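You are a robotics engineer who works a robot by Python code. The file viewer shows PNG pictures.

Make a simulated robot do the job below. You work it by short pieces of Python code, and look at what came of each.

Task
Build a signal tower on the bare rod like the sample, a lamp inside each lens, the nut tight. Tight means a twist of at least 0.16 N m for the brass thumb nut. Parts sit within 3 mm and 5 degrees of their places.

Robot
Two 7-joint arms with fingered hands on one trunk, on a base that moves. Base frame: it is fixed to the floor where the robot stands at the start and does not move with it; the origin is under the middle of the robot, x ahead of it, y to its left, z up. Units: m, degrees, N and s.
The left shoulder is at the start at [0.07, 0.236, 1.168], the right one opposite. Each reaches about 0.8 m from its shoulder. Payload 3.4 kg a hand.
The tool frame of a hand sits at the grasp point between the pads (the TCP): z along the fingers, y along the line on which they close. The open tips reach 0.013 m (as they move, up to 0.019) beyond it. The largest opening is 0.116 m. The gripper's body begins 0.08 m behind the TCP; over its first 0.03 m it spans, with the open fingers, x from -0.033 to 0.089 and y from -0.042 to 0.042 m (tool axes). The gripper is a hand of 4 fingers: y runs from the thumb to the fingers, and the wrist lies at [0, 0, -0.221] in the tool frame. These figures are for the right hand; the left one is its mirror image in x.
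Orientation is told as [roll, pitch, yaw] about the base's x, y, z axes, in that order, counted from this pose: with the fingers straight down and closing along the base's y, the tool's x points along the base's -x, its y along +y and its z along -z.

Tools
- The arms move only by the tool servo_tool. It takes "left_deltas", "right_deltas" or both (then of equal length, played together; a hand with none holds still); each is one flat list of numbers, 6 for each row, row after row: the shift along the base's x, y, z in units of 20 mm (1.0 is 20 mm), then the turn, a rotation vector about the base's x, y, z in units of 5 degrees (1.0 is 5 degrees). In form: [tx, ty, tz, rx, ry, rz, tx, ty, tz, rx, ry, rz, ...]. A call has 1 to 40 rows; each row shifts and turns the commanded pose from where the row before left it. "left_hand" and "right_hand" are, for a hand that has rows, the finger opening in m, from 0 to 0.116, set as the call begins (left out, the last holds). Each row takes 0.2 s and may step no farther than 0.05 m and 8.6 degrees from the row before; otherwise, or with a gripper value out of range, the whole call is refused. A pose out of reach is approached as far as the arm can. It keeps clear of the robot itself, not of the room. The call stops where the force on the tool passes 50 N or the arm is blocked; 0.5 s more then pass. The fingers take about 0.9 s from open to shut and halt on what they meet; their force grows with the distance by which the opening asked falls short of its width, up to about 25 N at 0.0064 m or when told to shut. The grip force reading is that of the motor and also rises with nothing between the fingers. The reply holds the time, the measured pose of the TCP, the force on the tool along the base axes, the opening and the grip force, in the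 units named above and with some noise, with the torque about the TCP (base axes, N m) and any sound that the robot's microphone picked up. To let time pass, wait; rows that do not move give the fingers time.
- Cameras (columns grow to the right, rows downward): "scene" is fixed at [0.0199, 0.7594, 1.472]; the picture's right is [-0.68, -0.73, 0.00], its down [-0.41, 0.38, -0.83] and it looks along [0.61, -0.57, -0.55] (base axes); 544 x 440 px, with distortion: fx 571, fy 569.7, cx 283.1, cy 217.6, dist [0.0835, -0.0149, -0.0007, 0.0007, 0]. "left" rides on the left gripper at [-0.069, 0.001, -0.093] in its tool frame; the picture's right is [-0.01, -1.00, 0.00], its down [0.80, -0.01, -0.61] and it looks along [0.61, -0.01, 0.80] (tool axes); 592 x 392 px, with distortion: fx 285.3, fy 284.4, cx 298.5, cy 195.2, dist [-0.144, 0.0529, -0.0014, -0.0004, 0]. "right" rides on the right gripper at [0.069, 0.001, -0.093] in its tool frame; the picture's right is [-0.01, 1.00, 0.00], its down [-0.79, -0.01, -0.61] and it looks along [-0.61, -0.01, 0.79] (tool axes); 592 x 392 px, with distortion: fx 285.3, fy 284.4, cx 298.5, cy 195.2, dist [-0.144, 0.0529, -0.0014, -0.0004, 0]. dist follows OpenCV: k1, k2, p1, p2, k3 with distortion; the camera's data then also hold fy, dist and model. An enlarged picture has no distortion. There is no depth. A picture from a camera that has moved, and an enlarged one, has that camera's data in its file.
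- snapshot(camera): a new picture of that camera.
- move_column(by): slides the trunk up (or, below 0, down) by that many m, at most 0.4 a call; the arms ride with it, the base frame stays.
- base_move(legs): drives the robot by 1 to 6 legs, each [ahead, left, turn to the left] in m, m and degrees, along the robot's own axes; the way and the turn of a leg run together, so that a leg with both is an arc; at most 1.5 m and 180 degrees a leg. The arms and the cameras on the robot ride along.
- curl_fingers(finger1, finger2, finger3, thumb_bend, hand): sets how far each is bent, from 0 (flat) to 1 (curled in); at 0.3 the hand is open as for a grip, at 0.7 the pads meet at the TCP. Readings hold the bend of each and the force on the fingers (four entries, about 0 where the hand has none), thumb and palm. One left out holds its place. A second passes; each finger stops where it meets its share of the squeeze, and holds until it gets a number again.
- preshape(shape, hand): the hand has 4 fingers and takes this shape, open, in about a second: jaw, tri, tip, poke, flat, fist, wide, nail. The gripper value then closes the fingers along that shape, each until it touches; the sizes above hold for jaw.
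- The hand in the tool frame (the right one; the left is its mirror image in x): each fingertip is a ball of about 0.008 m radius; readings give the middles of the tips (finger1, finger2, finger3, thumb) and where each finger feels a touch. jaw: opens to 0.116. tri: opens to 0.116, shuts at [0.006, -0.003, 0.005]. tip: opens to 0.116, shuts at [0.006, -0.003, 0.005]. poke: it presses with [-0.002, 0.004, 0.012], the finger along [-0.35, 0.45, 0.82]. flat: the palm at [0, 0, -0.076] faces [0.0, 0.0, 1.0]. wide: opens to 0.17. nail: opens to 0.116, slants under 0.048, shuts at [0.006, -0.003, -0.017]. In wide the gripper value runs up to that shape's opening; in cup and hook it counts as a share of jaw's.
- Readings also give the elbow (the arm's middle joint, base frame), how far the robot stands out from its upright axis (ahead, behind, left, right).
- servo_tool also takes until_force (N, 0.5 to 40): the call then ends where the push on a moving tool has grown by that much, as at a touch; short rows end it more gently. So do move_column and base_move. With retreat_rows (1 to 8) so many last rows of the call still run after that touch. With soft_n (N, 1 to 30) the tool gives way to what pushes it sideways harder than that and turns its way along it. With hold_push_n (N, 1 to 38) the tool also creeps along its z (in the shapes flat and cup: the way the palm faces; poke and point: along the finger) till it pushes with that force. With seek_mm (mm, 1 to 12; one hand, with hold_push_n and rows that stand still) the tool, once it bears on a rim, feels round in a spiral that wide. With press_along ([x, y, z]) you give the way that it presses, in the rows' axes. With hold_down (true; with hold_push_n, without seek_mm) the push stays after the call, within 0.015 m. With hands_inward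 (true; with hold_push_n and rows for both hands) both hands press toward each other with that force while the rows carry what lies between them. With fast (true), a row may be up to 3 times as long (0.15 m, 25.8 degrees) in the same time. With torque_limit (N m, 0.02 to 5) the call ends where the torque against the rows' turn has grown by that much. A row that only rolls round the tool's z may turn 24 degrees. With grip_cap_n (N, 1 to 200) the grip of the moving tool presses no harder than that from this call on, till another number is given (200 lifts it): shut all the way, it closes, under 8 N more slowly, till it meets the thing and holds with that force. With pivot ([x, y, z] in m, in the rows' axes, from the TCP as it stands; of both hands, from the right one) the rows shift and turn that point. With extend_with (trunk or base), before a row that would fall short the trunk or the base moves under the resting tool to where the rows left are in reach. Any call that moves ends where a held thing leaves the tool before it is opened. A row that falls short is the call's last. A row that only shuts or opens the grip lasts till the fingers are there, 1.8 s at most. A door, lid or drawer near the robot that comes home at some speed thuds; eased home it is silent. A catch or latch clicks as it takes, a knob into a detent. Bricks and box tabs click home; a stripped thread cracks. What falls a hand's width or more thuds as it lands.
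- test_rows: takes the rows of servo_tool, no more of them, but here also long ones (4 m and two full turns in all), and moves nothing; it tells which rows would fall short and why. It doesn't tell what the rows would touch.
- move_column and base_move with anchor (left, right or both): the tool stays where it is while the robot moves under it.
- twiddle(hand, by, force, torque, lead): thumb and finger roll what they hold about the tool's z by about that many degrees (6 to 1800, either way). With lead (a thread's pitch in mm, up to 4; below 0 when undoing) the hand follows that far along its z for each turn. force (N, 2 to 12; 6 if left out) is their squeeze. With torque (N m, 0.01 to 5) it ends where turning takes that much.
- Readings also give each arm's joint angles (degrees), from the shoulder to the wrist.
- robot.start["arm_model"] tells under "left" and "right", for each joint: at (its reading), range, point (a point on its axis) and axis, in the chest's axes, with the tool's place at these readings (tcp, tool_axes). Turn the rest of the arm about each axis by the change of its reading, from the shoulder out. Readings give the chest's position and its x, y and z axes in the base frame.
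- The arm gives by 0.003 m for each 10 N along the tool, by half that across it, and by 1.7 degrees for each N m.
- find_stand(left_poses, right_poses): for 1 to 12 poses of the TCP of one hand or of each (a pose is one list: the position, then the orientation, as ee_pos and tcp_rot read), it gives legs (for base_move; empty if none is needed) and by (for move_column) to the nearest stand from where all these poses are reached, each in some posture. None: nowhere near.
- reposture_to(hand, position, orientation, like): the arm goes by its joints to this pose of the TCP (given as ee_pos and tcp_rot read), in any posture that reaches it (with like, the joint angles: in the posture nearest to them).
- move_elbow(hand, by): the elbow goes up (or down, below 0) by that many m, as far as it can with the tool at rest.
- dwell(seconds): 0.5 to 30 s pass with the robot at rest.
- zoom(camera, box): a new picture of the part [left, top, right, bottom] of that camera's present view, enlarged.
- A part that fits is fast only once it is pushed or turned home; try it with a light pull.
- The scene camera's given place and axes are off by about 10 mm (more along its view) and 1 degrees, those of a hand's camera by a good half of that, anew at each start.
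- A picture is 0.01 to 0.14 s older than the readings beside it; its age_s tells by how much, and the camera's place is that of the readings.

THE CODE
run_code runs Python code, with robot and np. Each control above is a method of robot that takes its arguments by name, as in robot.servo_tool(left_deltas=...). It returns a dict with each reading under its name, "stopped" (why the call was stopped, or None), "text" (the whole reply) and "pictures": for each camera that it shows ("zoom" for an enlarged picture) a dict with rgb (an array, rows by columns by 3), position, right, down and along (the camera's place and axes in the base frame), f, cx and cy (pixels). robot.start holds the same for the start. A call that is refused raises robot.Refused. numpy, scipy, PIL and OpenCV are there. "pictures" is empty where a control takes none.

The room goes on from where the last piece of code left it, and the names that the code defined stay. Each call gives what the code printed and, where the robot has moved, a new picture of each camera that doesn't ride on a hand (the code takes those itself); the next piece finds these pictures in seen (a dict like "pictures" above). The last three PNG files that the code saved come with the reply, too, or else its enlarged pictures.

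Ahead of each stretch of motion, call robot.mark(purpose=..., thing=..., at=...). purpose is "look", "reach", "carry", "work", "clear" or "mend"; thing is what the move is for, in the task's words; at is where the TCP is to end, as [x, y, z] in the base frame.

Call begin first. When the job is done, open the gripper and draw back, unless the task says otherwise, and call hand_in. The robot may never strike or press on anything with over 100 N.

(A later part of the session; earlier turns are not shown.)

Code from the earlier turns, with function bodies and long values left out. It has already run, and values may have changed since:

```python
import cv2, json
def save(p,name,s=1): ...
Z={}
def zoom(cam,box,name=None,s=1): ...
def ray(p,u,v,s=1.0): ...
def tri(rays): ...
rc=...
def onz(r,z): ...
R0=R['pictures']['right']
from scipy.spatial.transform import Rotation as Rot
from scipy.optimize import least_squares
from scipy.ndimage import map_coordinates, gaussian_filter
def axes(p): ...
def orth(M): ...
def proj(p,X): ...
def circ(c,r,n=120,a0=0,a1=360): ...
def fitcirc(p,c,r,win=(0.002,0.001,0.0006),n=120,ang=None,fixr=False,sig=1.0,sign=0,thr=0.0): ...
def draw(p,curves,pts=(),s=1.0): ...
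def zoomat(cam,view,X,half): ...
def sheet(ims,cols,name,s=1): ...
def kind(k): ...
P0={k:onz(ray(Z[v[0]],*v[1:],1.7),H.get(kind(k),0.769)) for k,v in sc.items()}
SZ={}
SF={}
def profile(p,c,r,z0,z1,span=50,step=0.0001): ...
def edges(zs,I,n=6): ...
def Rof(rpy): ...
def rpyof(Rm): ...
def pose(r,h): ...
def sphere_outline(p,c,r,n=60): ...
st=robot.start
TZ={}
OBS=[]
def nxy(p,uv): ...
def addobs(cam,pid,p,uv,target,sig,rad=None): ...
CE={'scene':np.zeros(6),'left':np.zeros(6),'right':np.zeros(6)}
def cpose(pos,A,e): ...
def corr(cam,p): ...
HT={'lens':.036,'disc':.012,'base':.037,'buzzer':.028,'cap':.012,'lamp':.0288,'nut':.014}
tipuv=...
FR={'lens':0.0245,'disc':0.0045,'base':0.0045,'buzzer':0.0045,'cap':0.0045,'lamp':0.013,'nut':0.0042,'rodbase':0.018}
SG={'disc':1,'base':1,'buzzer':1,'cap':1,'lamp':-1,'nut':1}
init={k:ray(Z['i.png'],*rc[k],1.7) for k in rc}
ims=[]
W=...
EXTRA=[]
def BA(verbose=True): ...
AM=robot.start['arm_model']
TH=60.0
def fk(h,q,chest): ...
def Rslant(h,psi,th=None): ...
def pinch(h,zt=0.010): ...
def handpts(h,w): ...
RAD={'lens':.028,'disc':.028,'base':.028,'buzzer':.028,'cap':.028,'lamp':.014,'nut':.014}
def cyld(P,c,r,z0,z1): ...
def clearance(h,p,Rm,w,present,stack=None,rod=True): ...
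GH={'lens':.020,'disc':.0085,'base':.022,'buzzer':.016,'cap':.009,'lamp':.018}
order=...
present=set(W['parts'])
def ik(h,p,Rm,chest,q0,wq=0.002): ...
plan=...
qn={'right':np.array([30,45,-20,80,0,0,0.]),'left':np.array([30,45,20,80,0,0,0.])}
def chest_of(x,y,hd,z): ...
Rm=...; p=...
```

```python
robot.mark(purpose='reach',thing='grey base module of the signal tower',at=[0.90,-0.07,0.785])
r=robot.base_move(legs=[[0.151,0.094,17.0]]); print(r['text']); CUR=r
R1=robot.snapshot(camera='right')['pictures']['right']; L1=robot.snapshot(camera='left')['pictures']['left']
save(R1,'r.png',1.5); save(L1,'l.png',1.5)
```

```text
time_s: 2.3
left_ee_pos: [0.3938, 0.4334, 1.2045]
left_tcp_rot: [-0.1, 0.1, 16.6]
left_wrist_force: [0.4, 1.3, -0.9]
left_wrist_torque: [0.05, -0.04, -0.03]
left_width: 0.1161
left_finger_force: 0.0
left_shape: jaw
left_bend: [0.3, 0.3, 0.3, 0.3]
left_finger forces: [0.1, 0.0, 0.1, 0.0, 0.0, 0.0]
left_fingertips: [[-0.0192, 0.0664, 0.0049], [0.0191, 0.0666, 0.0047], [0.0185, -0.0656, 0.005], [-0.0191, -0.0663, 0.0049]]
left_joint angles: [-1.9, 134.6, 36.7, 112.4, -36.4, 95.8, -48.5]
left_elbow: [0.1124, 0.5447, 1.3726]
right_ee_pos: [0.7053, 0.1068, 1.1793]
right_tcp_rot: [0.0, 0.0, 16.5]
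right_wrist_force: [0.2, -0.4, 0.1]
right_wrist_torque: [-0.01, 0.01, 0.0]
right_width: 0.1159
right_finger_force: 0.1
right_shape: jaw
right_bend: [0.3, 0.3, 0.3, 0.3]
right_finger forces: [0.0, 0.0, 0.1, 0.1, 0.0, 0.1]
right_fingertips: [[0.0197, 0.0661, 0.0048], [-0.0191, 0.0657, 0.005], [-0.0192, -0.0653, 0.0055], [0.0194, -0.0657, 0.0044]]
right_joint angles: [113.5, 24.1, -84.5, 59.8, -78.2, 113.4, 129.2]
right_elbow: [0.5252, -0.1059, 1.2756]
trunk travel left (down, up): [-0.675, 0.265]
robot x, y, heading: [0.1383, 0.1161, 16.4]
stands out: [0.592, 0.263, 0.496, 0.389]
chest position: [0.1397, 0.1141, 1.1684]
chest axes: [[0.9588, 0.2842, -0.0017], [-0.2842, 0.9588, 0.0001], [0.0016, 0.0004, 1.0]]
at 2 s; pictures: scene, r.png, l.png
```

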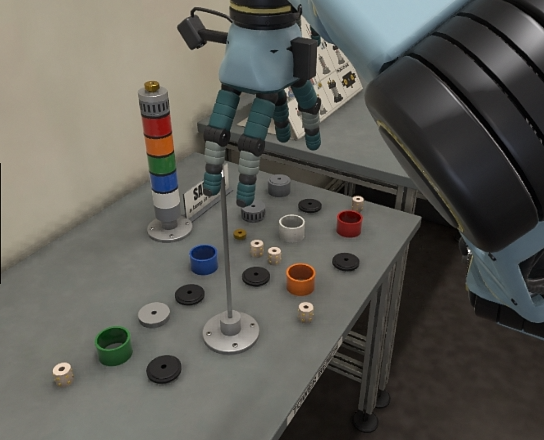

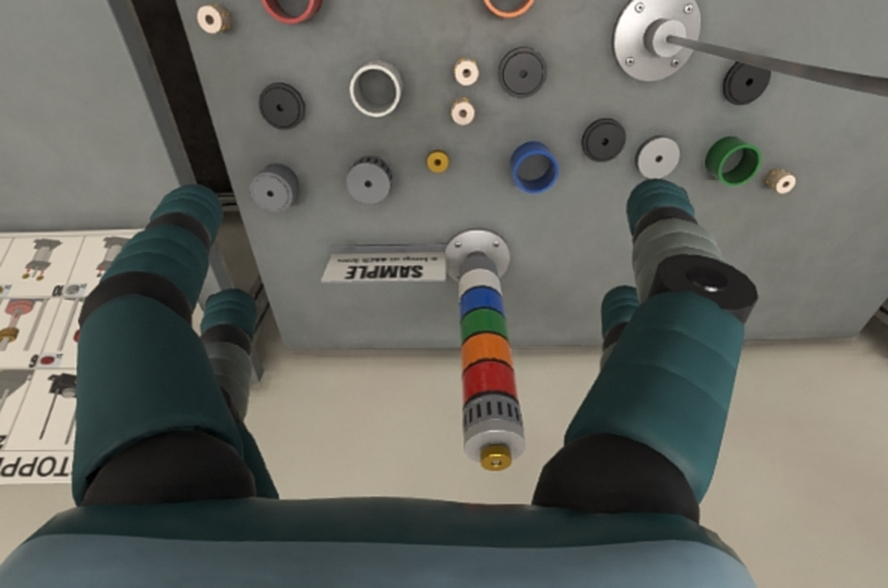

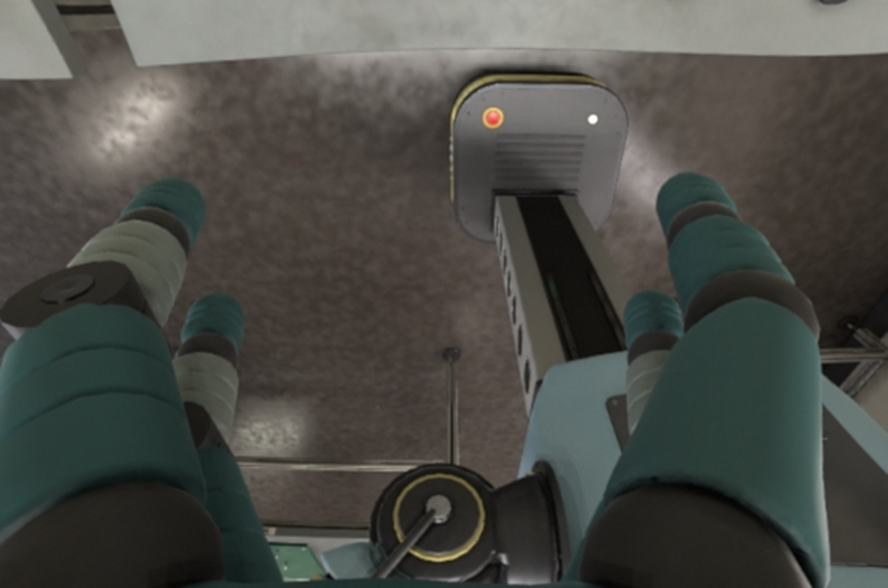

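```python
def target(k): 
    return np.r_[W['rod'],W['zb']] if k=='rodbase' else np.r_[W['parts'][k],W['z0']+HT[kind(k)]]
def observe(cam,pid,keys,name='s.png',add=True,minl=0.6,win=(0.003,0.0012,0.0006),view=None):
    view=corr(cam,view or robot.snapshot(camera=cam)['pictures'][cam]); ims=[]; out={}
    for k in keys:
        c=target(k); v=axes(view)@(c-view['position'])
        if v[2]<0.03 or abs(v[0]/v[2])>1.2 or abs(v[1]/v[2])>0.8: continue
        u=proj(view,c)[0]; Hh,Ww=view['rgb'].shape[:2]
        if not(10<u[0]<Ww-10 and 10<u[1]<Hh-10): continue
        z=corr(cam,zoomat(cam,view,c,max(49,1.7*view['f']*RAD.get(kind(k),.02)/v[2])))
        try: f=fitcirc(z,c,FR[kind(k)],win=win,sign=SG.get(kind(k),0))
        except Exception as e: print(k,'fail'); continue
        good=f['inl']>minl and abs(f['r']/FR[kind(k)]-1)<0.08
        print(k,'d',np.round((f['c']-c)[:2]*1000,1),round(f['r'],5),round(f['inl'],2),'' if good else 'REJ'); out[k]=f
        if good and add: addobs(cam,pid,z,f['uv'],k,max(0.0005,0.00015/v[2]))
        ims.append(cv2.resize(draw(z,[circ(f['c'],f['r'],60)]),None,fx=.6,fy=.6,interpolation=cv2.INTER_AREA))
    if name and ims: sheet(ims,4,name)
    return out
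print(R1['position'],L1['position'])
for h,v in(('right',R1),('left',L1)):
    for rr,vv in((st,st['pictures'][h]),(CUR,v)):
        p,Rm=pose(rr,h); print(h,Rm.T@(vv['position']-p),(axes(vv)@Rm).ravel())
o=observe('right','r1',list(W['parts'])+['rodbase'])
BA()
```

```text
[0.6388 0.0879 1.2704] [0.4615 0.4538 1.2954]
right [ 0.068   0.0026 -0.0916] [-0.0085  1.      0.0021 -0.794  -0.0054 -0.6077 -0.6077 -0.0069  0.7941]
right [ 0.0691  0.0008 -0.0911] [-0.0086  0.9999  0.0018 -0.795  -0.0057 -0.6066 -0.6066 -0.0067  0.795 ]
left [-0.0696  0.001  -0.0932] [-0.0103 -1.      0.0008  0.7965 -0.0087 -0.6045  0.6045 -0.0056  0.7965]
left [-0.0705  0.     -0.091 ] [-0.0078 -1.      0.0028  0.7952 -0.008  -0.6062  0.6062 -0.0025  0.7953]
base d [-0.5 -0.2] 0.00452 1.0 
disc1 d [-0.5 -0.2] 0.00455 0.91 
buzzer d [-0.5 -0.3] 0.00464 0.98 
nut d [-0.8  0.4] 0.00466 0.74 REJ
white d [-0.3 -0.3] 0.0243 1.0 
lamp1 d [-0.2  0. ] 0.01295 1.0 
lamp2 d [-0.2 -0.5] 0.01292 0.95 
lamp3 d [-0.1 -0.6] 0.01295 0.98 
disc3 d [-0.3 -0.7] 0.00459 1.0 
blue d [-0.7 -0.5] 0.02429 0.99 
disc4 d [-0.3 -0.9] 0.00454 0.8 
cap d [-0.2 -1.2] 0.00461 0.96 
green d [-0.5 -1.1] 0.02425 0.94 
lamp5 d [-0.2 -1.6] 0.01297 0.95 
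disc5 d [-0.2 -1. ] 0.0045 0.85 
rodbase d [-0.  -0.9] 0.01793 0.95 
scene [-5.4709 10.0587 -5.2248] [ 0.2986  0.6299 -0.0984]
left [4.2481 3.384  5.1088] [-0.0749  0.0478  0.6154]
right [ 5.2828  3.9105 -8.2266] [ 0.2651 -0.0774  0.197 ]
z0 0.7390026369755424 rod [0.6078 0.3302] 0.7791231492789658 1.0763410510031286 sd [1.2112 0.8821 1.1687 1.1993 0.6955] rms 0.29591629920294177
bad []
at 2 s; pictures: s.png
```

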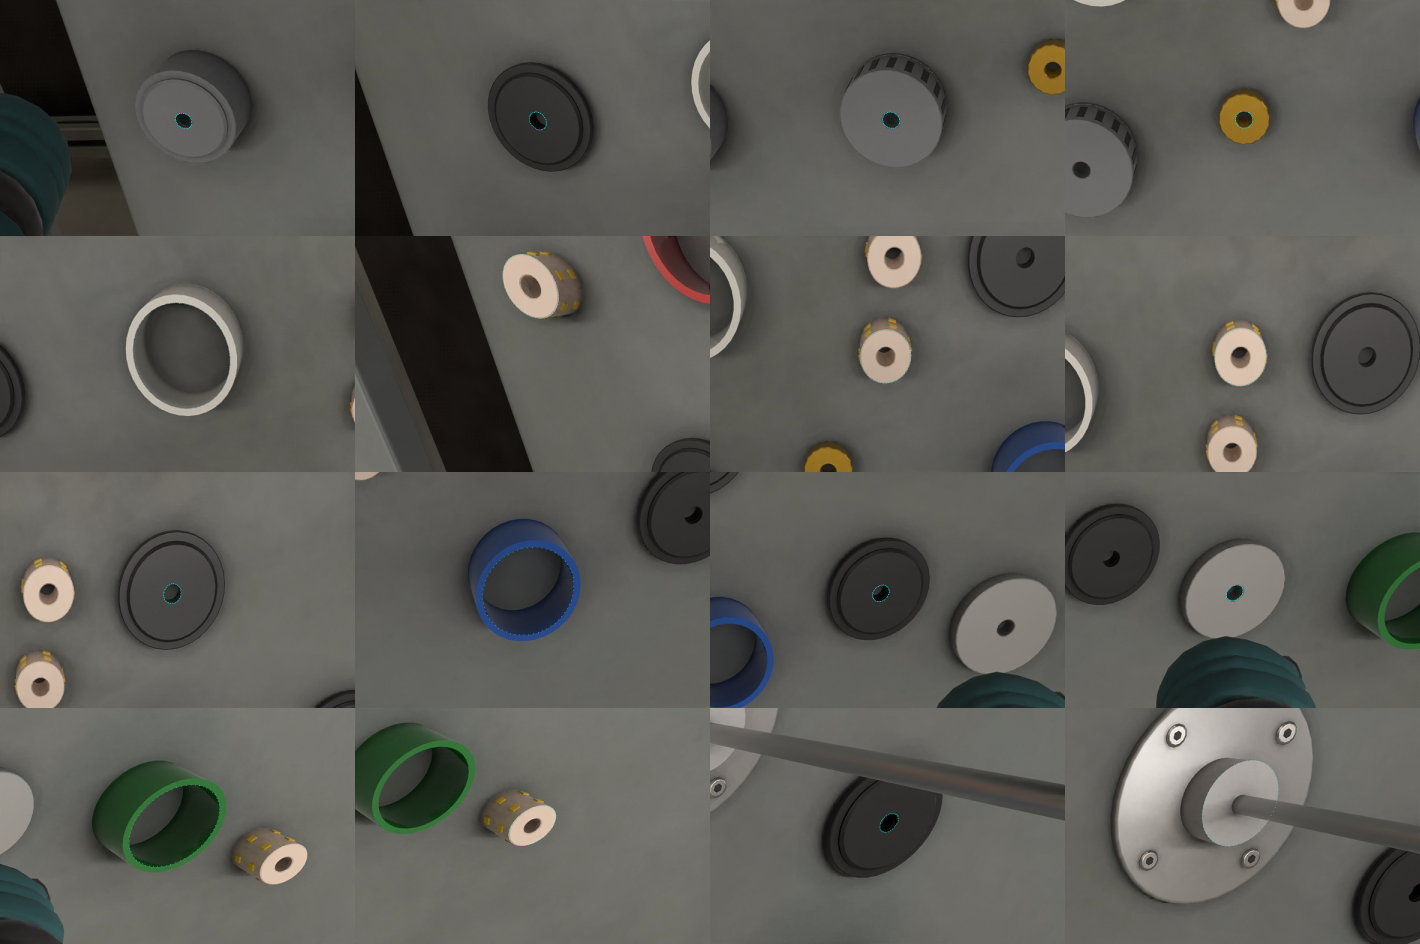

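```python
def chest(r): return np.array(r['chest position']),orth(np.array(r['chest axes']).T)
def tcp_for(h,X,psi,zt=0.010,th=None):
    Rm=Rslant(h,psi,th); return np.array(X)-Rm@pinch(h,zt),Rm
def armclear(h,q,ch):
    p,Rm,pts,_=fk(h,q,ch); P=[]
    for a,b,r_ in((pts[1],pts[3],.065),(pts[3],pts[5],.055)):
        P+=[np.r_[a*(1-t)+b*t,r_] for t in np.linspace(0,1,8)]
    P=np.array(P); return min(cyld(P,W['rod'],.028,.7,W['zt']).min(),cyld(P,W['sample'][:2],.03,.7,1.08).min()),(P[:,2]-P[:,3]).min()
ch=chest(CUR); PRE={}
for h,k,psi,q0 in(('right','base',10,[30,30,-10,65,45,-35,50]),('left','lamp5',-5,[40,35,0,60,60,-45,20])):
    X=np.r_[W['parts'][k],W['z0']+GH[kind(k)]]+np.array([-0.02*np.cos(np.radians(psi)),-0.02*np.sin(np.radians(psi)),0.065])
    p,Rm=tcp_for(h,X,psi); q,e=ik(h,p,Rm,ch,np.array(q0,float)); PRE[h]=(p,Rm,q); print(h,p,rpyof(Rm),q,e)
    qa=np.array(CUR[h+'_joint angles'])
    for t in np.linspace(0,1,11):
        qq=qa*(1-t)+q*t; pp,RR,pts,_=fk(h,qq,ch); print(round(t,1),pp,RR[:,2],'elbow',pts[3],clearance(h,pp,RR,.116,W['parts']),np.round(armclear(h,qq,ch),3))
```

```text
right [ 0.8913 -0.0714  0.8475] [  -0.   60. -170.] [ 19.2529  13.2223   9.5065  79.7385  16.0703 -41.3788  82.2735] 0.0016009297471831633
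0.0 [0.7033 0.1046 1.1807] [ 0.003   0.0018 -1.    ] elbow [ 0.5243 -0.108   1.2753] (np.float64(0.18960335616530744), 'rod') [0.334 1.103]
0.1 [0.68   0.2041 1.1624] [-0.1339  0.3887 -0.9116] elbow [ 0.5369 -0.0999  1.2396] (np.float64(0.12080497443969185), 'rod') [0.298 1.103]
0.2 [0.6542 0.2813 1.185 ] [-0.2808  0.7116 -0.6441] elbow [ 0.5443 -0.094   1.2017] (np.float64(0.10123196013214156), 'rod') [0.268 1.103]
0.3 [0.6504 0.3228 1.236 ] [-0.3315  0.9102 -0.2484] elbow [ 0.5462 -0.0904  1.1624] (np.float64(0.09132301498327092), 'rod') [0.246 1.097]
0.4 [0.683  0.3236 1.29  ] [-0.2212  0.9608  0.1674] elbow [ 0.5424 -0.0891  1.1227] (np.float64(0.14879182528659812), 'rod') [0.224 1.058]
0.5 [0.7499 0.2867 1.3181] [0.0448 0.8765 0.4793] elbow [ 0.5328 -0.0901  1.0833] (np.float64(0.19714917272576551), 'rod') [0.202 1.018]
0.6 [0.8335 0.2217 1.2989] [0.3945 0.6996 0.5958] elbow [ 0.5172 -0.0934  1.0453] (np.float64(0.16211301562139643), 'sample') [0.191 0.98 ]
0.7 [0.908  0.1416 1.2266] [0.7219 0.4877 0.4909] elbow [ 0.4958 -0.0987  1.0097] (np.float64(0.09134154452192675), 'sample') [0.198 0.945]
0.8 [0.9493 0.0597 1.1118] [0.9309 0.2991 0.2097] elbow [ 0.4688 -0.106   0.9774] (np.float64(0.0665728093879028), 'sample') [0.227 0.912]
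0.9 [ 0.9438 -0.0132  0.9768] [ 0.9715  0.1791 -0.155 ] elbow [ 0.4366 -0.115   0.9497] (np.float64(0.12271314535045788), 'sign') [0.272 0.885]
1.0 [ 0.8913 -0.0714  0.8475] [ 0.8529  0.1505 -0.5   ] elbow [ 0.3999 -0.1254  0.9274] (np.float64(0.0566344696782455), 'base') [0.329 0.862]
left [0.6877 0.5887 0.8435] [  0. -60.  -5.] [ 19.5061  19.6339   2.0861  77.7404  51.3201 -46.8387  51.0932] 0.0013395320101512464
0.0 [0.3924 0.4316 1.2045] [ 0.0009  0.0006 -1.    ] elbow [0.1136 0.5426 1.3722] (np.float64(0.20699406718123994), 'rod') [0.353 1.104]
0.1 [0.4349 0.4113 1.2378] [ 0.2656 -0.423  -0.8663] elbow [0.0967 0.5771 1.3314] (np.float64(0.21646573575619873), 'rod') [0.385 1.104]
0.2 [0.4726 0.4227 1.3   ] [ 0.5088 -0.6919 -0.5123] elbow [0.0855 0.6036 1.2837] (np.float64(0.23599235954147962), 'rod') [0.388 1.104]
0.3 [0.499  0.4783 1.3651] [ 0.684  -0.7271 -0.0597] elbow [0.0812 0.6211 1.2311] (np.float64(0.2735749395962719), 'rod') [0.388 1.104]
0.4 [0.5139 0.5736 1.402 ] [ 0.7776 -0.5292  0.3396] elbow [0.084  0.6289 1.1763] (np.float64(0.3431576826486811), 'rod') [0.388 1.104]
0.5 [0.5244 0.6867 1.3868] [ 0.81   -0.179   0.5585] elbow [0.094  0.6267 1.1218] (np.float64(0.4020648655742892), 'rod') [0.388 1.057]
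0.6 [0.5401 0.7854 1.312 ] [0.8197 0.1911 0.5399] elbow [0.1107 0.6146 1.0701] (np.float64(0.39875578494628433), 'rod') [0.388 1.005]
0.7 [0.5683 0.8375 1.19  ] [0.8394 0.4437 0.3138] elbow [0.1331 0.5929 1.0238] (np.float64(0.38460649953640763), 'rod') [0.386 0.959]
0.8 [0.609  0.8214 1.0491] [ 0.875   0.4837 -0.0187] elbow [0.1598 0.5626 0.9849] (np.float64(0.2918929454169424), 'lamp5') [0.346 0.92 ]
0.9 [0.6536 0.7334 0.9238] [ 0.8992  0.2907 -0.3269] elbow [0.1891 0.5246 0.9551] (np.float64(0.13443023465187806), 'lamp5') [0.288 0.89 ]
1.0 [0.6877 0.5887 0.8435] [ 0.8627 -0.0755 -0.5   ] elbow [0.2192 0.4804 0.9357] (np.float64(0.039242482669210224), 'green') [0.214 0.871]
at 2 s; pictures: none, as the robot has not moved
```

```python
def rows_between(p0,R0_,p1,R1_,n,rv=None):
    rv=Rot.from_matrix(R1_@R0_.T).as_rotvec() if rv is None else rv
    return [list(np.r_[(p1-p0)/n/0.02,np.degrees(rv)/n/5])]*n
def flat(rows): return [float(x) for r_ in rows for x in r_]
def segd(P,a,b):
    t=np.clip((P-a)@(b-a)/((b-a)@(b-a)),0,1); return np.linalg.norm(P-(a+np.outer(t,b-a)),axis=1)
for h,psi in(('right',10),('left',-5)):
    p,Rm,q=PRE[h]; qa=np.array(CUR[h+'_joint angles']); s=1 if h=='right' else 1
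    for off in([0,0,0],[-0.05,0,0.08],[-0.1,0,0.15]):
        for q0 in([20,10,10,80,15,-40,80],[30,35,-10,80,60,-35,50],[50,55,-40,80,100,-35,30],[70,60,-60,80,-60,35,-170],[50,55,-40,80,-80,35,-150],[40,60,30,80,-80,35,-150],[20,80,30,80,-70,35,-120]):
            qq,e=ik(h,p+off,Rm,ch,np.array(q0,float))
            if e>0.05: continue
            T=[fk(h,qa*(1-t)+qq*t,ch) for t in np.linspace(0,1,15)]; P=np.array([t[0] for t in T])
            print(h,off,np.round(qq),'dev',round(segd(P,P[0],P[-1]).max(),3),'clear',round(min(clearance(h,t[0],t[1],.116,W['parts'])[0] for t in T[:-2]),3),'elb',np.round(T[-1][2][3],2))
p0,R0_=pose(CUR,'left'); print(robot.test_rows(left_deltas=flat(rows_between(p0,R0_,*PRE['left'][:2],12)))['text'])
p0,R0_=pose(CUR,'right'); rv=Rot.from_matrix(PRE['right'][1]@R0_.T).as_rotvec(); print(np.degrees(rv))
for v in(rv,rv*(1-2*np.pi/np.linalg.norm(rv))):
    print(robot.test_rows(right_deltas=flat(rows_between(p0,R0_,*PRE['right'][:2],24,v)))['text'])
```

```text
right [0, 0, 0] [ 20.  12.  11.  80.  16. -42.  80.] dev 0.249 clear 0.062 elb [ 0.4  -0.12  0.93]
right [0, 0, 0] [ 19.  15.   8.  80.  16. -41.  85.] dev 0.239 clear 0.057 elb [ 0.4  -0.13  0.93]
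right [0, 0, 0] [ 18.  22.   0.  80.  17. -39.  94.] dev 0.22 clear 0.052 elb [ 0.4  -0.16  0.94]
right [0, 0, 0] [  73.   58. -105.   80.    3.  -27. -172.] dev 0.159 clear 0.042 elb [ 0.49 -0.26  1.11]
right [0, 0, 0] [  18.   22.    0.   80. -163.   39.  -86.] dev 0.166 clear 0.021 elb [ 0.4  -0.16  0.94]
right [0, 0, 0] [  19.   13.   10.   80. -164.   42.  -99.] dev 0.184 clear 0.015 elb [ 0.4  -0.12  0.93]
right [0, 0, 0] [  19.   20.    2.   80. -163.   40.  -89.] dev 0.17 clear 0.018 elb [ 0.4  -0.15  0.93]
right [-0.05, 0, 0.08] [ 14.  11.  14. 103.  13. -59.  84.] dev 0.278 clear 0.07 elb [ 0.37 -0.12  0.92]
right [-0.05, 0, 0.08] [ 12.  18.   9. 103.  15. -58.  92.] dev 0.258 clear 0.074 elb [ 0.38 -0.15  0.92]
right [-0.05, 0, 0.08] [ 11.  28.   2. 103.  18. -55. 102.] dev 0.231 clear 0.066 elb [ 0.38 -0.19  0.94]
right [-0.05, 0, 0.08] [  11.   28.    2.  103. -162.   55.  -77.] dev 0.164 clear 0.067 elb [ 0.38 -0.2   0.94]
right [-0.05, 0, 0.08] [  11.   28.    2.  103. -162.   55.  -78.] dev 0.164 clear 0.067 elb [ 0.38 -0.2   0.94]
right [-0.05, 0, 0.08] [  12.   20.    7.  103. -164.   57.  -85.] dev 0.174 clear 0.069 elb [ 0.38 -0.17  0.92]
right [-0.05, 0, 0.08] [  11.   31.   -0.  103. -162.   54.  -74.] dev 0.158 clear 0.069 elb [ 0.38 -0.21  0.94]
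right [-0.1, 0, 0.15] [ 12.  11.  15. 121.  13. -75.  88.] dev 0.301 clear 0.065 elb [ 0.37 -0.13  0.91]
right [-0.1, 0, 0.15] [ 10.  21.  11. 121.  17. -73.  97.] dev 0.273 clear 0.067 elb [ 0.37 -0.17  0.92]
right [-0.1, 0, 0.15] [  8.  32.   6. 121.  21. -69. 107.] dev 0.242 clear 0.075 elb [ 0.37 -0.22  0.94]
right [-0.1, 0, 0.15] [  44.   81.  -53.  121. -153.   49.  -23.] dev 0.062 clear 0.166 elb [ 0.4  -0.33  1.13]
right [-0.1, 0, 0.15] [   8.   32.    6.  121. -159.   69.  -73.] dev 0.157 clear 0.109 elb [ 0.37 -0.22  0.94]
right [-0.1, 0, 0.15] [  10.   22.   10.  121. -163.   72.  -82.] dev 0.164 clear 0.109 elb [ 0.37 -0.18  0.93]
right [-0.1, 0, 0.15] [   7.   44.    1.  121. -156.   65.  -62.] dev 0.144 clear 0.115 elb [ 0.38 -0.26  0.98]
left [0, 0, 0] [ 20.  15.   7.  78.  48. -50.  48.] dev 0.395 clear 0.207 elb [0.23 0.46 0.93]
left [0, 0, 0] [ 21.  31. -12.  78.  59. -38.  60.] dev 0.348 clear 0.194 elb [0.2  0.52 0.96]
left [0, 0, 0] [ 30.  47. -38.  78.  69. -24.  73.] dev 0.302 clear 0.176 elb [0.2  0.57 1.01]
left [0, 0, 0] [  38.   52.  -52.   78. -108.   18. -100.] dev 0.206 clear 0.12 elb [0.2  0.59 1.03]
left [0, 0, 0] [  30.   47.  -38.   78. -111.   24. -107.] dev 0.203 clear 0.124 elb [0.2  0.57 1.01]
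left [0, 0, 0] [  20.   28.   -8.   78. -123.   41. -122.] dev 0.21 clear 0.131 elb [0.21 0.51 0.95]
left [0, 0, 0] [  22.   36.  -18.   78. -118.   34. -116.] dev 0.204 clear 0.129 elb [0.2  0.54 0.97]
left [-0.05, 0, 0.08] [ 13.  21.  11.  99.  47. -62.  60.] dev 0.337 clear 0.201 elb [0.19 0.48 0.93]
left [-0.05, 0, 0.08] [ 11.  39.  -2.  99.  56. -49.  73.] dev 0.293 clear 0.197 elb [0.16 0.54 0.97]
left [-0.05, 0, 0.08] [ 20.  61. -27.  99.  64. -31.  89.] dev 0.244 clear 0.194 elb [0.14 0.6  1.04]
left [-0.05, 0, 0.08] [  34.   69.  -47.   99. -115.   23.  -83.] dev 0.155 clear 0.197 elb [0.15 0.62 1.08]
left [-0.05, 0, 0.08] [  20.   61.  -27.   99. -116.   31.  -91.] dev 0.139 clear 0.197 elb [0.14 0.6  1.04]
left [-0.05, 0, 0.08] [  11.   38.   -2.   99. -124.   50. -108.] dev 0.134 clear 0.198 elb [0.16 0.54 0.96]
left [-0.05, 0, 0.08] [  13.   49.  -11.   99. -120.   41. -100.] dev 0.132 clear 0.197 elb [0.15 0.57 1.  ]
left [-0.1, 0, 0.15] [ 10.  24.  18. 114.  50. -74.  67.] dev 0.313 clear 0.199 elb [0.17 0.49 0.93]
left [-0.1, 0, 0.15] [  5.  42.  11. 114.  59. -60.  78.] dev 0.273 clear 0.195 elb [0.13 0.55 0.97]
left [-0.1, 0, 0.15] [ 36.  87. -46. 114.  71. -22. 104.] dev 0.191 clear 0.188 elb [0.1  0.63 1.15]
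left [-0.1, 0, 0.15] [  57.   87.  -68.  114. -109.   21.  -75.] dev 0.13 clear 0.2 elb [0.1  0.63 1.16]
left [-0.1, 0, 0.15] [  36.   87.  -46.  114. -109.   22.  -76.] dev 0.108 clear 0.195 elb [0.1  0.63 1.15]
left [-0.1, 0, 0.15] [   3.   48.    8.  114. -118.   56.  -99.] dev 0.075 clear 0.198 elb [0.12 0.57 0.99]
left [-0.1, 0, 0.15] [   1.   65.    1.  114. -112.   41.  -90.] dev 0.066 clear 0.187 elb [0.1  0.61 1.06]
left hand would fall short: row 11, 12 (row 11: joint 1, 5 at its end (1 is at the shoulder); short by 0.028 m and 4.0 degrees; another posture of the arm reaches the last pose; with extend_with the robot looks for a place from which the rows are in reach)
left fingertips at the last pose, as now bent (base frame): [[0.707, 0.653, 0.857], [0.689, 0.655, 0.824], [0.677, 0.523, 0.823], [0.696, 0.521, 0.856]]
[-84.9673 -20.0071 150.9494]
right hand would fall short: row 22, 23, 24 (row 22: joint 5 at its end (1 is at the shoulder); short by 0.008 m and 3.0 degrees; another posture of the arm reaches the last pose; with extend_with the robot looks for a place from which the rows are in reach)
right fingertips at the last pose, as now bent (base frame): [[0.917, -0.134, 0.862], [0.898, -0.138, 0.829], [0.875, -0.008, 0.829], [0.894, -0.004, 0.862]]
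right hand would fall short: row 13, 14, 15, 17 (row 13: joint 3, 7 at its end (1 is at the shoulder); short by 0.007 m and 4.0 degrees; another posture of the arm reaches the last pose; with extend_with the robot looks for a place from which the rows are in reach)
right fingertips at the last pose, as now bent (base frame): [[0.917, -0.134, 0.862], [0.898, -0.138, 0.829], [0.875, -0.008, 0.829], [0.894, -0.004, 0.862]]
at 2 s; pictures: scene
```

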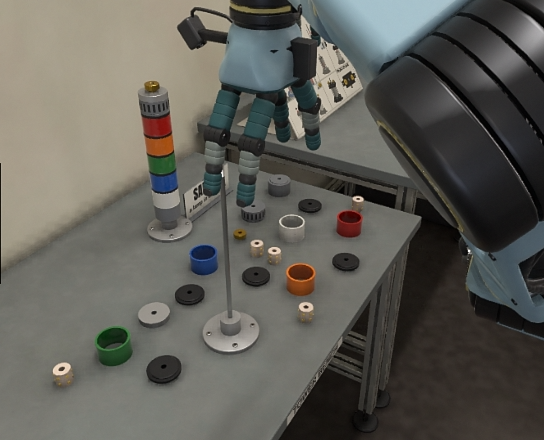

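```python
from scipy.optimize import minimize
import time
OBST=[(W['rod'],.004,1.077),(W['sample'][:2],.03,1.08)]
def quickclear(h,p,Rm,hp):
    P=np.c_[p+hp[:,:3]@Rm.T,hp[:,3]]; return min([cyld(P,c,r_,.7,z).min() for c,r_,z in OBST])
SW={}
for h,q0 in(('right',[25,50,-30,100,30,-35,115]),('left',[30,70,-35,105,50,-30,70])):
    qa=np.array(CUR[h+'_joint angles']); hp=handpts(h,.116)[::3]; p,Rm,qt=PRE[h]; rg=np.array(AM[h]['range'])
    def cost(q,show=False):
        T=[fk(h,qa*(1-t)+q*t,ch) for t in np.linspace(0,1,9)]; P=np.array([t[0] for t in T])
        dev=segd(P,P[0],P[-1]).max(); cl=min(quickclear(h,t[0],t[1],hp) for t in T); L_=np.linalg.norm(np.diff(P,axis=0),axis=1).sum()+np.linalg.norm(P[-1]-p)
        ang=np.linalg.norm(Rot.from_matrix(T[-1][1]@Rm.T).as_rotvec())
        if show: print(h,np.round(q),'dev',dev,'clear',cl,'len',L_,'ang',np.degrees(ang),P[-1],'elbow',T[-1][2][3],'\n',P)
        return L_+0.25*ang+20*max(dev-.175,0)+10*max(.12-cl,0)+10*max(.92-P[-1,2],0)+0.05*max(q[5]+30,0)+0.0005*np.linalg.norm(q-qt)
    s=minimize(cost,np.array(q0,float),method='Powell',bounds=[(a+8,b-8) for a,b in rg],options=dict(maxfev=900,xtol=.5)); 
    s=minimize(cost,s.x,method='Nelder-Mead',options=dict(maxfev=900)); cost(s.x,True); SW[h]=s.x
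```

```text
right [ 22.  90. -47. 121.  -1. -30. 183.] dev 0.12113902029913103 clear 0.12787575450505256 len 0.6237220566989399 ang 8.158353732653634 [ 0.7647 -0.0923  0.9416] elbow [ 0.3735 -0.3486  1.156 ] 
 [[ 0.7033  0.1046  1.1807]
 [ 0.7052  0.1488  1.1211]
 [ 0.704   0.1777  1.0934]
 [ 0.7143  0.1826  1.0852]
 [ 0.7378  0.161   1.0798]
 [ 0.7663  0.1155  1.0642]
 [ 0.7871  0.0529  1.0332]
 [ 0.7889 -0.0188  0.9896]
 [ 0.7647 -0.0923  0.9416]]
left [ 47. 106. -66. 154.  23. -30. 159.] dev 0.08068187328074795 clear 0.12000000297329347 len 0.6093497582719434 ang 2.1931056513450717 [0.4713 0.4397 1.0018] elbow [0.0337 0.6106 1.2104] 
 [[0.3924 0.4316 1.2045]
 [0.4104 0.4129 1.176 ]
 [0.4328 0.3964 1.1615]
 [0.458  0.3892 1.1567]
 [0.4822 0.3951 1.1528]
 [0.5006 0.4118 1.1394]
 [0.508  0.4311 1.1092]
 [0.4997 0.4429 1.061 ]
 [0.4713 0.4397 1.0018]]
at 2 s; pictures: none, as the robot has not moved
```

```python
for h,q0 in(('right',[20,65,-25,115,15,-35,145]),('left',[30,80,-40,110,50,-30,110])):
    qa=np.array(CUR[h+'_joint angles']); hp=handpts(h,.116)[::3]; p,Rm,qt=PRE[h]; rg=np.array(AM[h]['range'])
    def cost(q,show=False):
        T=[fk(h,qa*(1-t)+q*t,ch) for t in np.linspace(0,1,9)]; P=np.array([t[0] for t in T])
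        dev=segd(P,P[0],P[-1]).max(); cl=min(quickclear(h,t[0],t[1],hp) for t in T); L_=np.linalg.norm(np.diff(P,axis=0),axis=1).sum()+np.linalg.norm(P[-1]-p)
        ang=np.linalg.norm(Rot.from_matrix(T[-1][1]@Rm.T).as_rotvec())
        if show: print(h,np.round(q),'dev',dev,'clear',cl,'len',L_,'ang',np.degrees(ang),P[-1],'elbow',T[-1][2][3],'\n',P)
        return L_+0.25*ang+20*max(dev-.175,0)+10*max((.11 if h=='right' else .16)-cl,0)+10*max(.93-P[-1,2],0)+0.05*max(q[5]+30,0)+0.0005*np.linalg.norm(q-qt)+.05*max(q[6]-150,0)+.05*max(q[3]-125,0)
    s=minimize(cost,np.array(q0,float),method='Nelder-Mead',options=dict(maxfev=1500,adaptive=True)); cost(s.x,True); SW[h]=s.x
```

```text
right [ 16.  76. -34. 110.  16. -30. 150.] dev 0.12281327622654199 clear 0.11942086403966828 len 0.680480499589445 ang 10.2619290715796 [ 0.808  -0.0855  0.93  ] elbow [ 0.3887 -0.3319  1.0973] 
 [[ 0.7033  0.1046  1.1807]
 [ 0.6954  0.1655  1.1283]
 [ 0.6904  0.2056  1.1164]
 [ 0.7074  0.2141  1.1252]
 [ 0.7465  0.1886  1.1298]
 [ 0.7933  0.1348  1.1122]
 [ 0.8283  0.0636  1.0676]
 [ 0.8359 -0.0131  1.0024]
 [ 0.808  -0.0855  0.93  ]]
left [ 40.  85. -62. 123.  16. -30. 150.] dev 0.12625673711965635 clear 0.16000001604930295 len 0.6191451255994804 ang 11.08957644255118 [0.568  0.5674 0.9398] elbow [0.099  0.6302 1.1414] 
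 [[0.3924 0.4316 1.2045]
 [0.4261 0.4258 1.1911]
 [0.4648 0.4298 1.1914]
 [0.5039 0.4497 1.1954]
 [0.5389 0.4848 1.1894]
 [0.5663 0.5262 1.1617]
 [0.583  0.5607 1.107 ]
 [0.5851 0.5762 1.0292]
 [0.568  0.5674 0.9398]]
at 2 s; pictures: none, as the robot has not moved
```

```python
def brief(r,h):
    print('t',r['time_s'],'stop',r['stopped'],h,r[h+'_ee_pos'],r[h+'_tcp_rot'],'F',r[h+'_wrist_force'],'w',r[h+'_width'],'gf',r[h+'_finger_force'],r[h+'_finger forces'],'q',r[h+'_joint angles'],'chest z',r['chest position'][2])
    for ln in r['text'].split('\n'):
        if not ln.startswith(('left_','right_','time_s','trunk travel','robot x','stands out','chest ')): print('   >>',ln)
p,Rm,_,_=fk('right',SW['right'],ch)
robot.mark(purpose='reach',thing='grey base module',at=list(map(float,PRE['right'][0])))
CUR=robot.reposture_to(hand='right',position=list(map(float,p)),orientation=list(map(float,rpyof(Rm))),like=list(map(float,SW['right']))); brief(CUR,'right'); print(p,rpyof(Rm))
p,Rm,_,_=fk('left',SW['left'],ch)
robot.mark(purpose='reach',thing='first lamp',at=list(map(float,p)))
CUR=robot.reposture_to(hand='left',position=list(map(float,p)),orientation=list(map(float,rpyof(Rm))),like=list(map(float,SW['left']))); brief(CUR,'left'); print(p,rpyof(Rm))
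R2=robot.snapshot(camera='right')['pictures']['right']; L2=robot.snapshot(camera='left')['pictures']['left']
save(R2,'r.png',1.5); save(L2,'l.png',1.5)
```

```text
t 5.3 stop None right [0.8087, -0.0862, 0.9291] [7.7, 63.1, -154.0] F [-0.6, -0.3, 0.2] w 0.116 gf 0.0 [0.0, 0.1, 0.0, 0.0, 0.0, 0.0] q [13.5, 75.9, -30.8, 110.4, 17.2, -30.1, 148.6] chest z 1.1657
[ 0.808  -0.0855  0.93  ] [   7.873    62.9845 -154.0003]
t 8.7 stop None left [0.5684, 0.5677, 0.9389] [17.6, -58.8, -13.2] F [0.0, 0.6, 0.7] w 0.1161 gf 0.0 [0.0, 0.0, 0.0, 0.0, 0.0, 0.0] q [30.7, 84.9, -52.7, 123.5, 16.1, -30.7, 149.1] chest z 1.1687
[0.568  0.5674 0.9398] [ 17.2898 -58.8749 -13.2117]
at 9 s; pictures: scene, r.png, l.png
```

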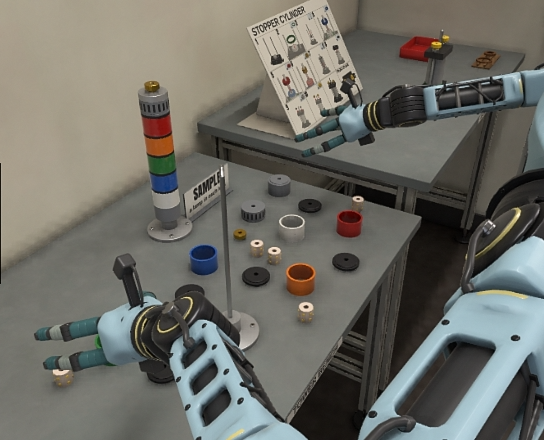

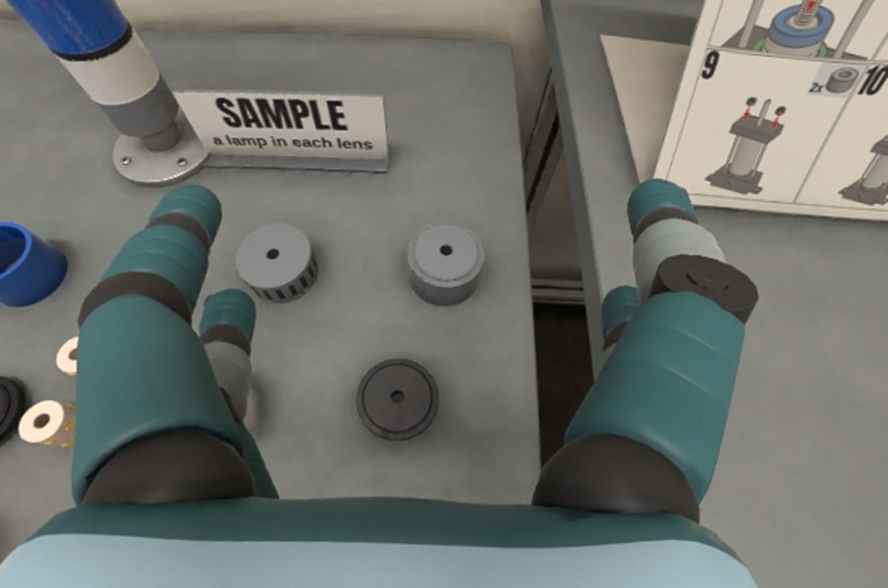

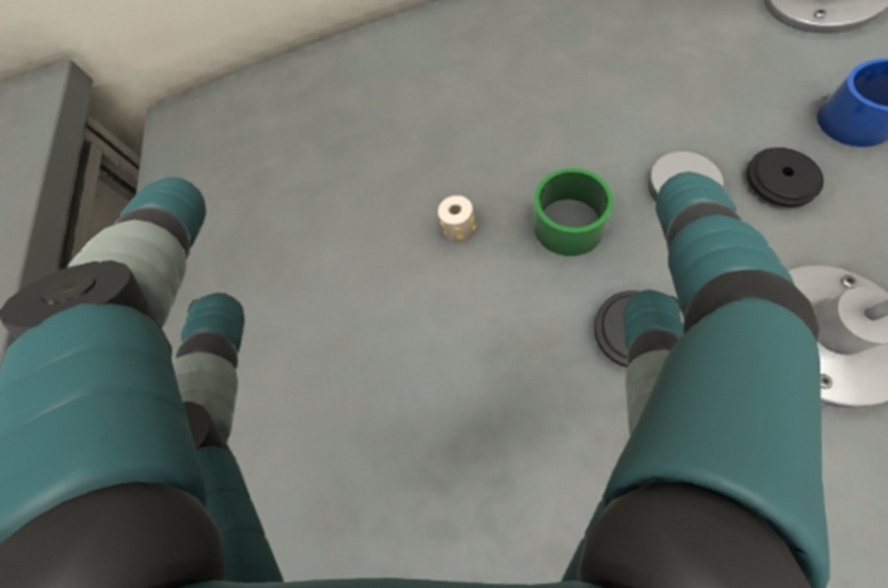

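```python
MS={'left':[],'right':[]}
def mount_sample(r,h,v):
    p,Rm=pose(r,h); MS[h].append((Rm.T@(np.array(v['position'])-p),orth(axes(v))@Rm))
for h,vs in(('right',[(st,st['pictures']['right']),(CUR,R2)]),('left',[(st,st['pictures']['left']),(CUR,L2)])):
    for rr,v in vs: mount_sample(rr,h,v)
mount_sample(r,'right',R1) if 'right_ee_pos' in r else None; mount_sample(r,'left',L1) if 'left_ee_pos' in r else None
for h in MS: print(h,[m[0] for m in MS[h]])
FR['lens']=0.0243; FR['lamp']=0.01295; FR['nut']=0.0046
o=observe('right','r2',['base','disc1','buzzer','lamp3'],name='s.png')
o=observe('left','l2',['lamp5','green','disc4'],name='t.png',win=(0.004,0.002,0.001,0.0006))
BA()
```

```text
left [array([-0.0696,  0.001 , -0.0932]), array([-0.0693,  0.0012, -0.0908]), array([-0.0705,  0.    , -0.091 ])]
right [array([ 0.068 ,  0.0026, -0.0916]), array([ 0.0689,  0.0001, -0.0926]), array([ 0.0691,  0.0008, -0.0911])]
base d [1.1 1. ] 0.00505 0.4 REJ
disc1 d [-0.7  1.2] 0.00462 0.43 REJ
buzzer d [-0.6 -0.4] 0.00467 0.38 REJ
lamp3 d [-0.1  0.1] 0.0132 0.37 REJ
lamp5 d [-3.6  1. ] 0.01282 1.0 
green d [-2.3  1.4] 0.02423 1.0 
disc4 d [-0.5 -0. ] 0.00456 1.0 
scene [-4.7327 10.5673 -7.8918] [ 0.2817  0.5492 -0.167 ]
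left [5.5793 3.9488 5.3877] [ 0.3111 -0.4208  0.9121]
right [ 5.4205  3.9894 -8.252 ] [0.2432 0.0062 0.1303]
z0 0.738190490798806 rod [0.6074 0.3314] 0.7783111133288745 1.0762880541980264 sd [0.92   0.7705 0.5963 0.9241 0.6482] rms 0.3018714250224971
bad []
at 9 s; pictures: s.png, t.png
```

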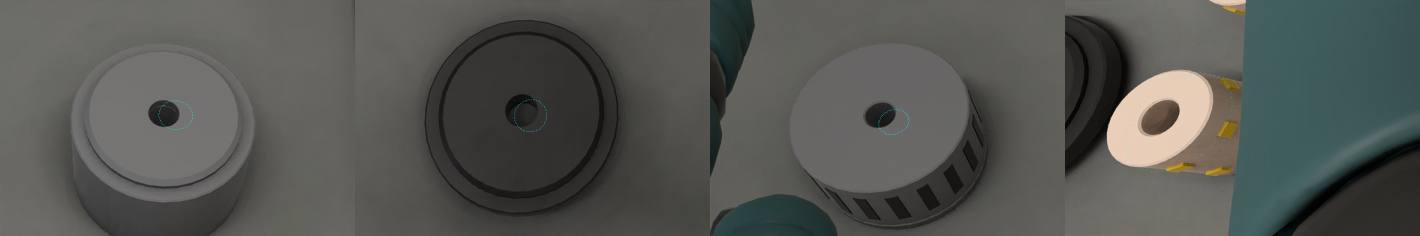

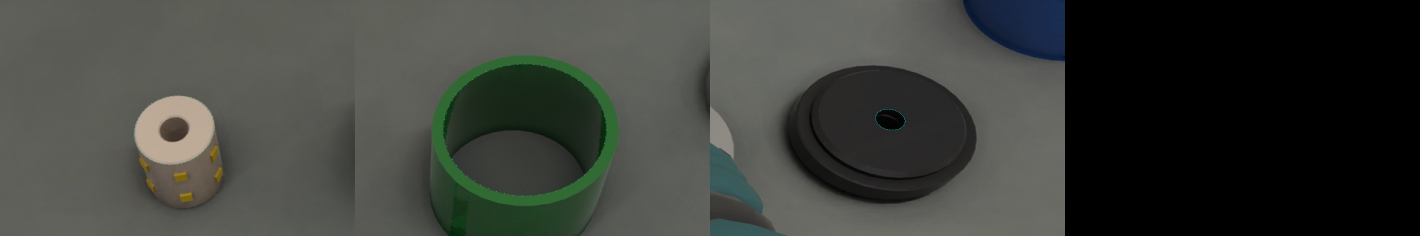

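```python
def coarse(p,c,r,span=0.006,sign=0,ang=None,step=0.0004):
    img=gaussian_filter(p['rgb'].astype(float),(1.5,1.5,0)); img=np.sqrt(img+8)*16
    a=np.radians(np.linspace(0,360,48,endpoint=False) if ang is None else ang); e=np.c_[np.cos(a),np.sin(a),0*a]
    g=np.arange(-span,span+1e-9,step); G=np.array([[x,y,0] for x in g for y in g]); v=[]
    for rr in(r-0.0005,r+0.0005):
        uv=proj(p,(np.array(c)+G[:,None,:]+rr*e[None]).reshape(-1,3))
        v.append(np.stack([map_coordinates(img[...,k],[uv[:,1],uv[:,0]],order=1,mode='nearest') for k in range(3)],-1).reshape(len(G),len(a),3))
    d=v[1]-v[0]; s=np.linalg.norm(d,axis=2) if sign==0 else np.maximum(sign*d.sum(2),0)
    return np.array(c)+G[np.sqrt(s).mean(1).argmax()]
SG['lens']=-1; SG['lens']=1
def observe(cam,pid,keys,name='s.png',add=True,minl=0.6,view=None,span=0.006):
    view=corr(cam,view or robot.snapshot(camera=cam)['pictures'][cam]); ims=[]; out={}
    for k in keys:
        c=target(k); v=axes(view)@(c-view['position'])
        if v[2]<0.03 or abs(v[0]/v[2])>1.2 or abs(v[1]/v[2])>0.8: continue
        u=proj(view,c)[0]; Hh,Ww=view['rgb'].shape[:2]
        if not(10<u[0]<Ww-10 and 10<u[1]<Hh-10): continue
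        z=corr(cam,zoomat(cam,view,c,min(290,max(49,1.8*view['f']*RAD.get(kind(k),.02)/v[2]))))
        try: f=fitcirc(z,coarse(z,c,FR[kind(k)],span,SG.get(kind(k),0)),FR[kind(k)],win=(0.0012,0.0007,0.0005),sign=SG.get(kind(k),0))
        except Exception as e: print(k,'fail'); continue
        good=f['inl']>minl and abs(f['r']/FR[kind(k)]-1)<0.08
        print(k,'d',np.round((f['c']-c)[:2]*1000,1),round(f['r'],5),round(f['inl'],2),'' if good else 'REJ'); f['good']=good; out[k]=f
        if good and add: addobs(cam,pid,z,f['uv'],k,max(0.0005,0.00015/v[2]))
        ims.append(cv2.resize(draw(z,[circ(f['c'],f['r'],60)]),None,fx=.6,fy=.6,interpolation=cv2.INTER_AREA))
    if name and ims: sheet(ims,min(4,len(ims)),name)
    return out
o=observe('right','r2',['base','disc1','buzzer','lamp3'],name='s.png')
BA()
for k in('base','lamp5'): print(k,W['parts'][k])
```

```text
base d [-0.  3.] 0.00465 1.0 
disc1 d [-0.6  2.8] 0.00469 1.0 
buzzer d [-0.2  3.4] 0.00466 1.0 
lamp3 d [-1.2  4.2] 0.01311 1.0 
scene [-3.7047 10.4724 -7.2386] [ 0.286   0.4916 -0.2121]
left [5.3509 3.8739 5.1238] [ 0.2197 -0.3591  0.8691]
right [ 5.9139  4.3134 -7.9563] [0.2636 0.1065 0.0638]
z0 0.7390160085510462 rod [0.6068 0.3316] 0.7791131464369117 1.0766394391673133 sd [0.8205 0.5449 0.5326 0.827  0.634 ] rms 0.35149314219464767
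bad []
base [ 0.9106 -0.0658]
lamp5 [0.7049 0.589 ]
at 9 s; pictures: s.png
```

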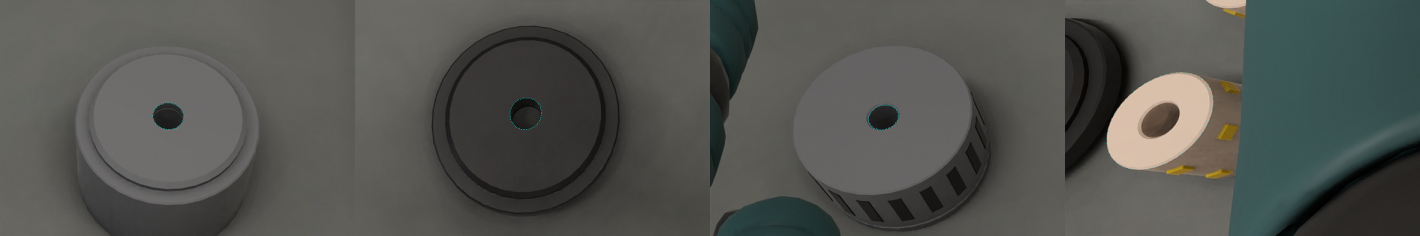

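```python
from scipy.spatial.transform import Slerp
MOUNT={}
def setmount():
    for h in MS:
        m=np.mean([a for a,b in MS[h]],0); n=len(MS[h]); nom=np.array([.069 if h=='right' else -.069,.001,-.093])
        MOUNT[h]=(nom+np.clip((m-nom)*n/(n+7),-.0005,.0005),orth(np.mean([b for a,b in MS[h]],0)))
setmount()
def tool_from(h,v):
    v=v.get('raw',v); Rm=orth(axes(v)).T@MOUNT[h][1]; return np.array(v['position'])-Rm@MOUNT[h][0],Rm
VIEW={}
def now(h):
    v=robot.snapshot(camera=h)['pictures'][h]; VIEW[h]=v; return tool_from(h,v)
def path_rows(poses,vmax=0.045,wmax=7.0,acc=0.016,blend=0.04,vend=0.008,v0=0.01):
    # poses: list of (p,R); corners rounded, eased start and end
    P=[np.array(a[0],float) for a in poses]; n=len(P); seg=[np.linalg.norm(P[i+1]-P[i]) for i in range(n-1)]
    S=[];Q=[]
    def lin(u): i=min(int(u),n-2); return P[i]+(u-i)*(P[i+1]-P[i])
    bl=blend if hasattr(blend,'__len__') else [blend]*n
    cur=0.0
    for i in range(1,n-1):
        fa=min(bl[i]/max(seg[i-1],1e-9),1.0 if i==1 else .5); fb=min(bl[i]/max(seg[i],1e-9),1.0 if i==n-2 else .5); ua,ub=i-fa,i+fb
        for u in np.linspace(cur,ua,30,endpoint=False): S.append(u);Q.append(lin(u))
        for t in np.linspace(0,1,30,endpoint=False): S.append((1-t)**2*ua+2*t*(1-t)*i+t*t*ub); Q.append((1-t)**2*lin(ua)+2*t*(1-t)*P[i]+t*t*lin(ub))
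        cur=ub
    for u in np.linspace(cur,n-1,31): S.append(u);Q.append(lin(u))
    S=np.array(S);Q=np.array(Q); sl=Slerp(np.arange(n),Rot.from_matrix([a[1] for a in poses])); RR=sl(np.clip(S,0,n-1))
    dang=np.degrees((RR[1:]*RR[:-1].inv()).magnitude()); ds=np.maximum(np.linalg.norm(np.diff(Q,axis=0),axis=1),dang/wmax*vmax)+1e-9
    s=np.r_[0,np.cumsum(ds)]; L_=s[-1]; sf=np.linspace(0,L_,400)
    v=np.minimum(vmax,np.minimum(np.sqrt(v0**2+2*acc*sf),np.sqrt(vend**2+2*acc*(L_-sf)))); T=np.r_[0,np.cumsum(np.diff(sf)/(0.5*(v[1:]+v[:-1])))]
    N=max(1,int(np.ceil(T[-1]))); sk=np.interp(np.linspace(0,T[-1],N+1),T,sf)
    Pk=np.c_[[np.interp(sk,s,Q[:,j]) for j in range(3)]].T; Rk=sl(np.clip(np.interp(sk,s,S),0,n-1))
    rows=np.c_[np.diff(Pk,axis=0)/0.02,np.degrees((Rk[1:]*Rk[:-1].inv()).as_rotvec())/5]
    return rows,Pk,Rk.as_matrix()
LOG=[]
def servo(h,rows,w=None,quiet=False,**kw):
    global CUR
    a={h+'_deltas':flat(rows)}
    if w is not None: a[h+'_hand']=float(w)
    CUR=robot.servo_tool(**a,**kw); LOG.append(CUR)
    if not quiet: brief(CUR,h)
    now(h); mount_sample(CUR,h,VIEW[h]); return CUR
def check(h,Pk,Rk,w,present,**kw):
    out=[]
    for i in range(len(Pk)-1):
        for t in(0.5,1): out.append(clearance(h,Pk[i]*(1-t)+Pk[i+1]*t,Rk[i+1],w,present,**kw))
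    return min(out)
PRESENT=set(W['parts'])
h='right'; k='base'; psi=10
X=np.r_[W['parts'][k],W['z0']+0.019]; hd=np.array([np.cos(np.radians(psi)),np.sin(np.radians(psi)),0])
tg=tcp_for(h,X-0.008*hd+[0,0,0.04],psi)
rows,Pk,Rk=path_rows([now(h),tg]); print(len(rows),check(h,Pk,Rk,.08,PRESENT)); print(robot.test_rows(right_deltas=flat(rows))['text'])
robot.mark(purpose='reach',thing='grey base module',at=list(map(float,tcp_for(h,X,psi)[0])))
r=servo(h,rows,0.076); p,Rm=now(h); print('err',(p-tg[0])*1000,np.degrees(Rot.from_matrix(Rm@tg[1].T).as_rotvec()),r['right_fingertips'])
print('left cam again',now('left')[0],tool_from('left',L2)[0],r['left_ee_pos'])
save(VIEW[h],'r.png',1.5)
o=observe('right','r3',['base','buzzer','disc1'],name='s.png'); BA()
```

```text
6 (np.float64(0.022181490791980406), 'base')
every row is in reach
right fingertips at the last pose, as now bent (base frame): [[0.928, -0.13, 0.834], [0.91, -0.134, 0.801], [0.886, -0.004, 0.801], [0.905, 0.0, 0.834]]
t 11.2 stop None right [0.904, -0.0657, 0.8204] [0.2, 60.1, -169.5] F [-0.3, 0.1, -0.3] w 0.0748 gf 0.0 [0.0, 0.0, 0.0, 0.0, 0.0, 0.0] q [30.6, 43.5, -38.4, 71.9, 13.7, -26.9, 135.0] chest z 1.1687
   >> right joints allow a turn about the tool's z of: [140.0, -360.0]
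err [0.1404 1.2055 1.5199] [-0.1274 -0.2496  0.0567] [[0.0188, 0.0461, 0.005], [-0.0193, 0.0465, 0.0049], [-0.0189, -0.046, 0.0051], [0.0193, -0.0457, 0.005]]
left cam again [0.5702 0.5676 0.9384] [0.5699 0.5679 0.938 ] [0.5687, 0.5673, 0.9393]
base d [1.  1.1] 0.00466 1.0 
buzzer d [ 5.  -5.5] 0.00432 0.5 REJ
scene [-3.2826 10.5431 -7.3765] [ 0.2866  0.4542 -0.2317]
left [5.3284 3.8507 5.1026] [ 0.1941 -0.383   0.833 ]
right [ 6.0999  4.4792 -7.8142] [0.2599 0.1206 0.033 ]
z0 0.7389127170387566 rod [0.6069 0.3318] 0.7790129152756345 1.0765918801020198 sd [0.809  0.5191 0.5243 0.816  0.6357] rms 0.3727495539759225
bad []
at 11 s; pictures: scene, r.png, s.png
```

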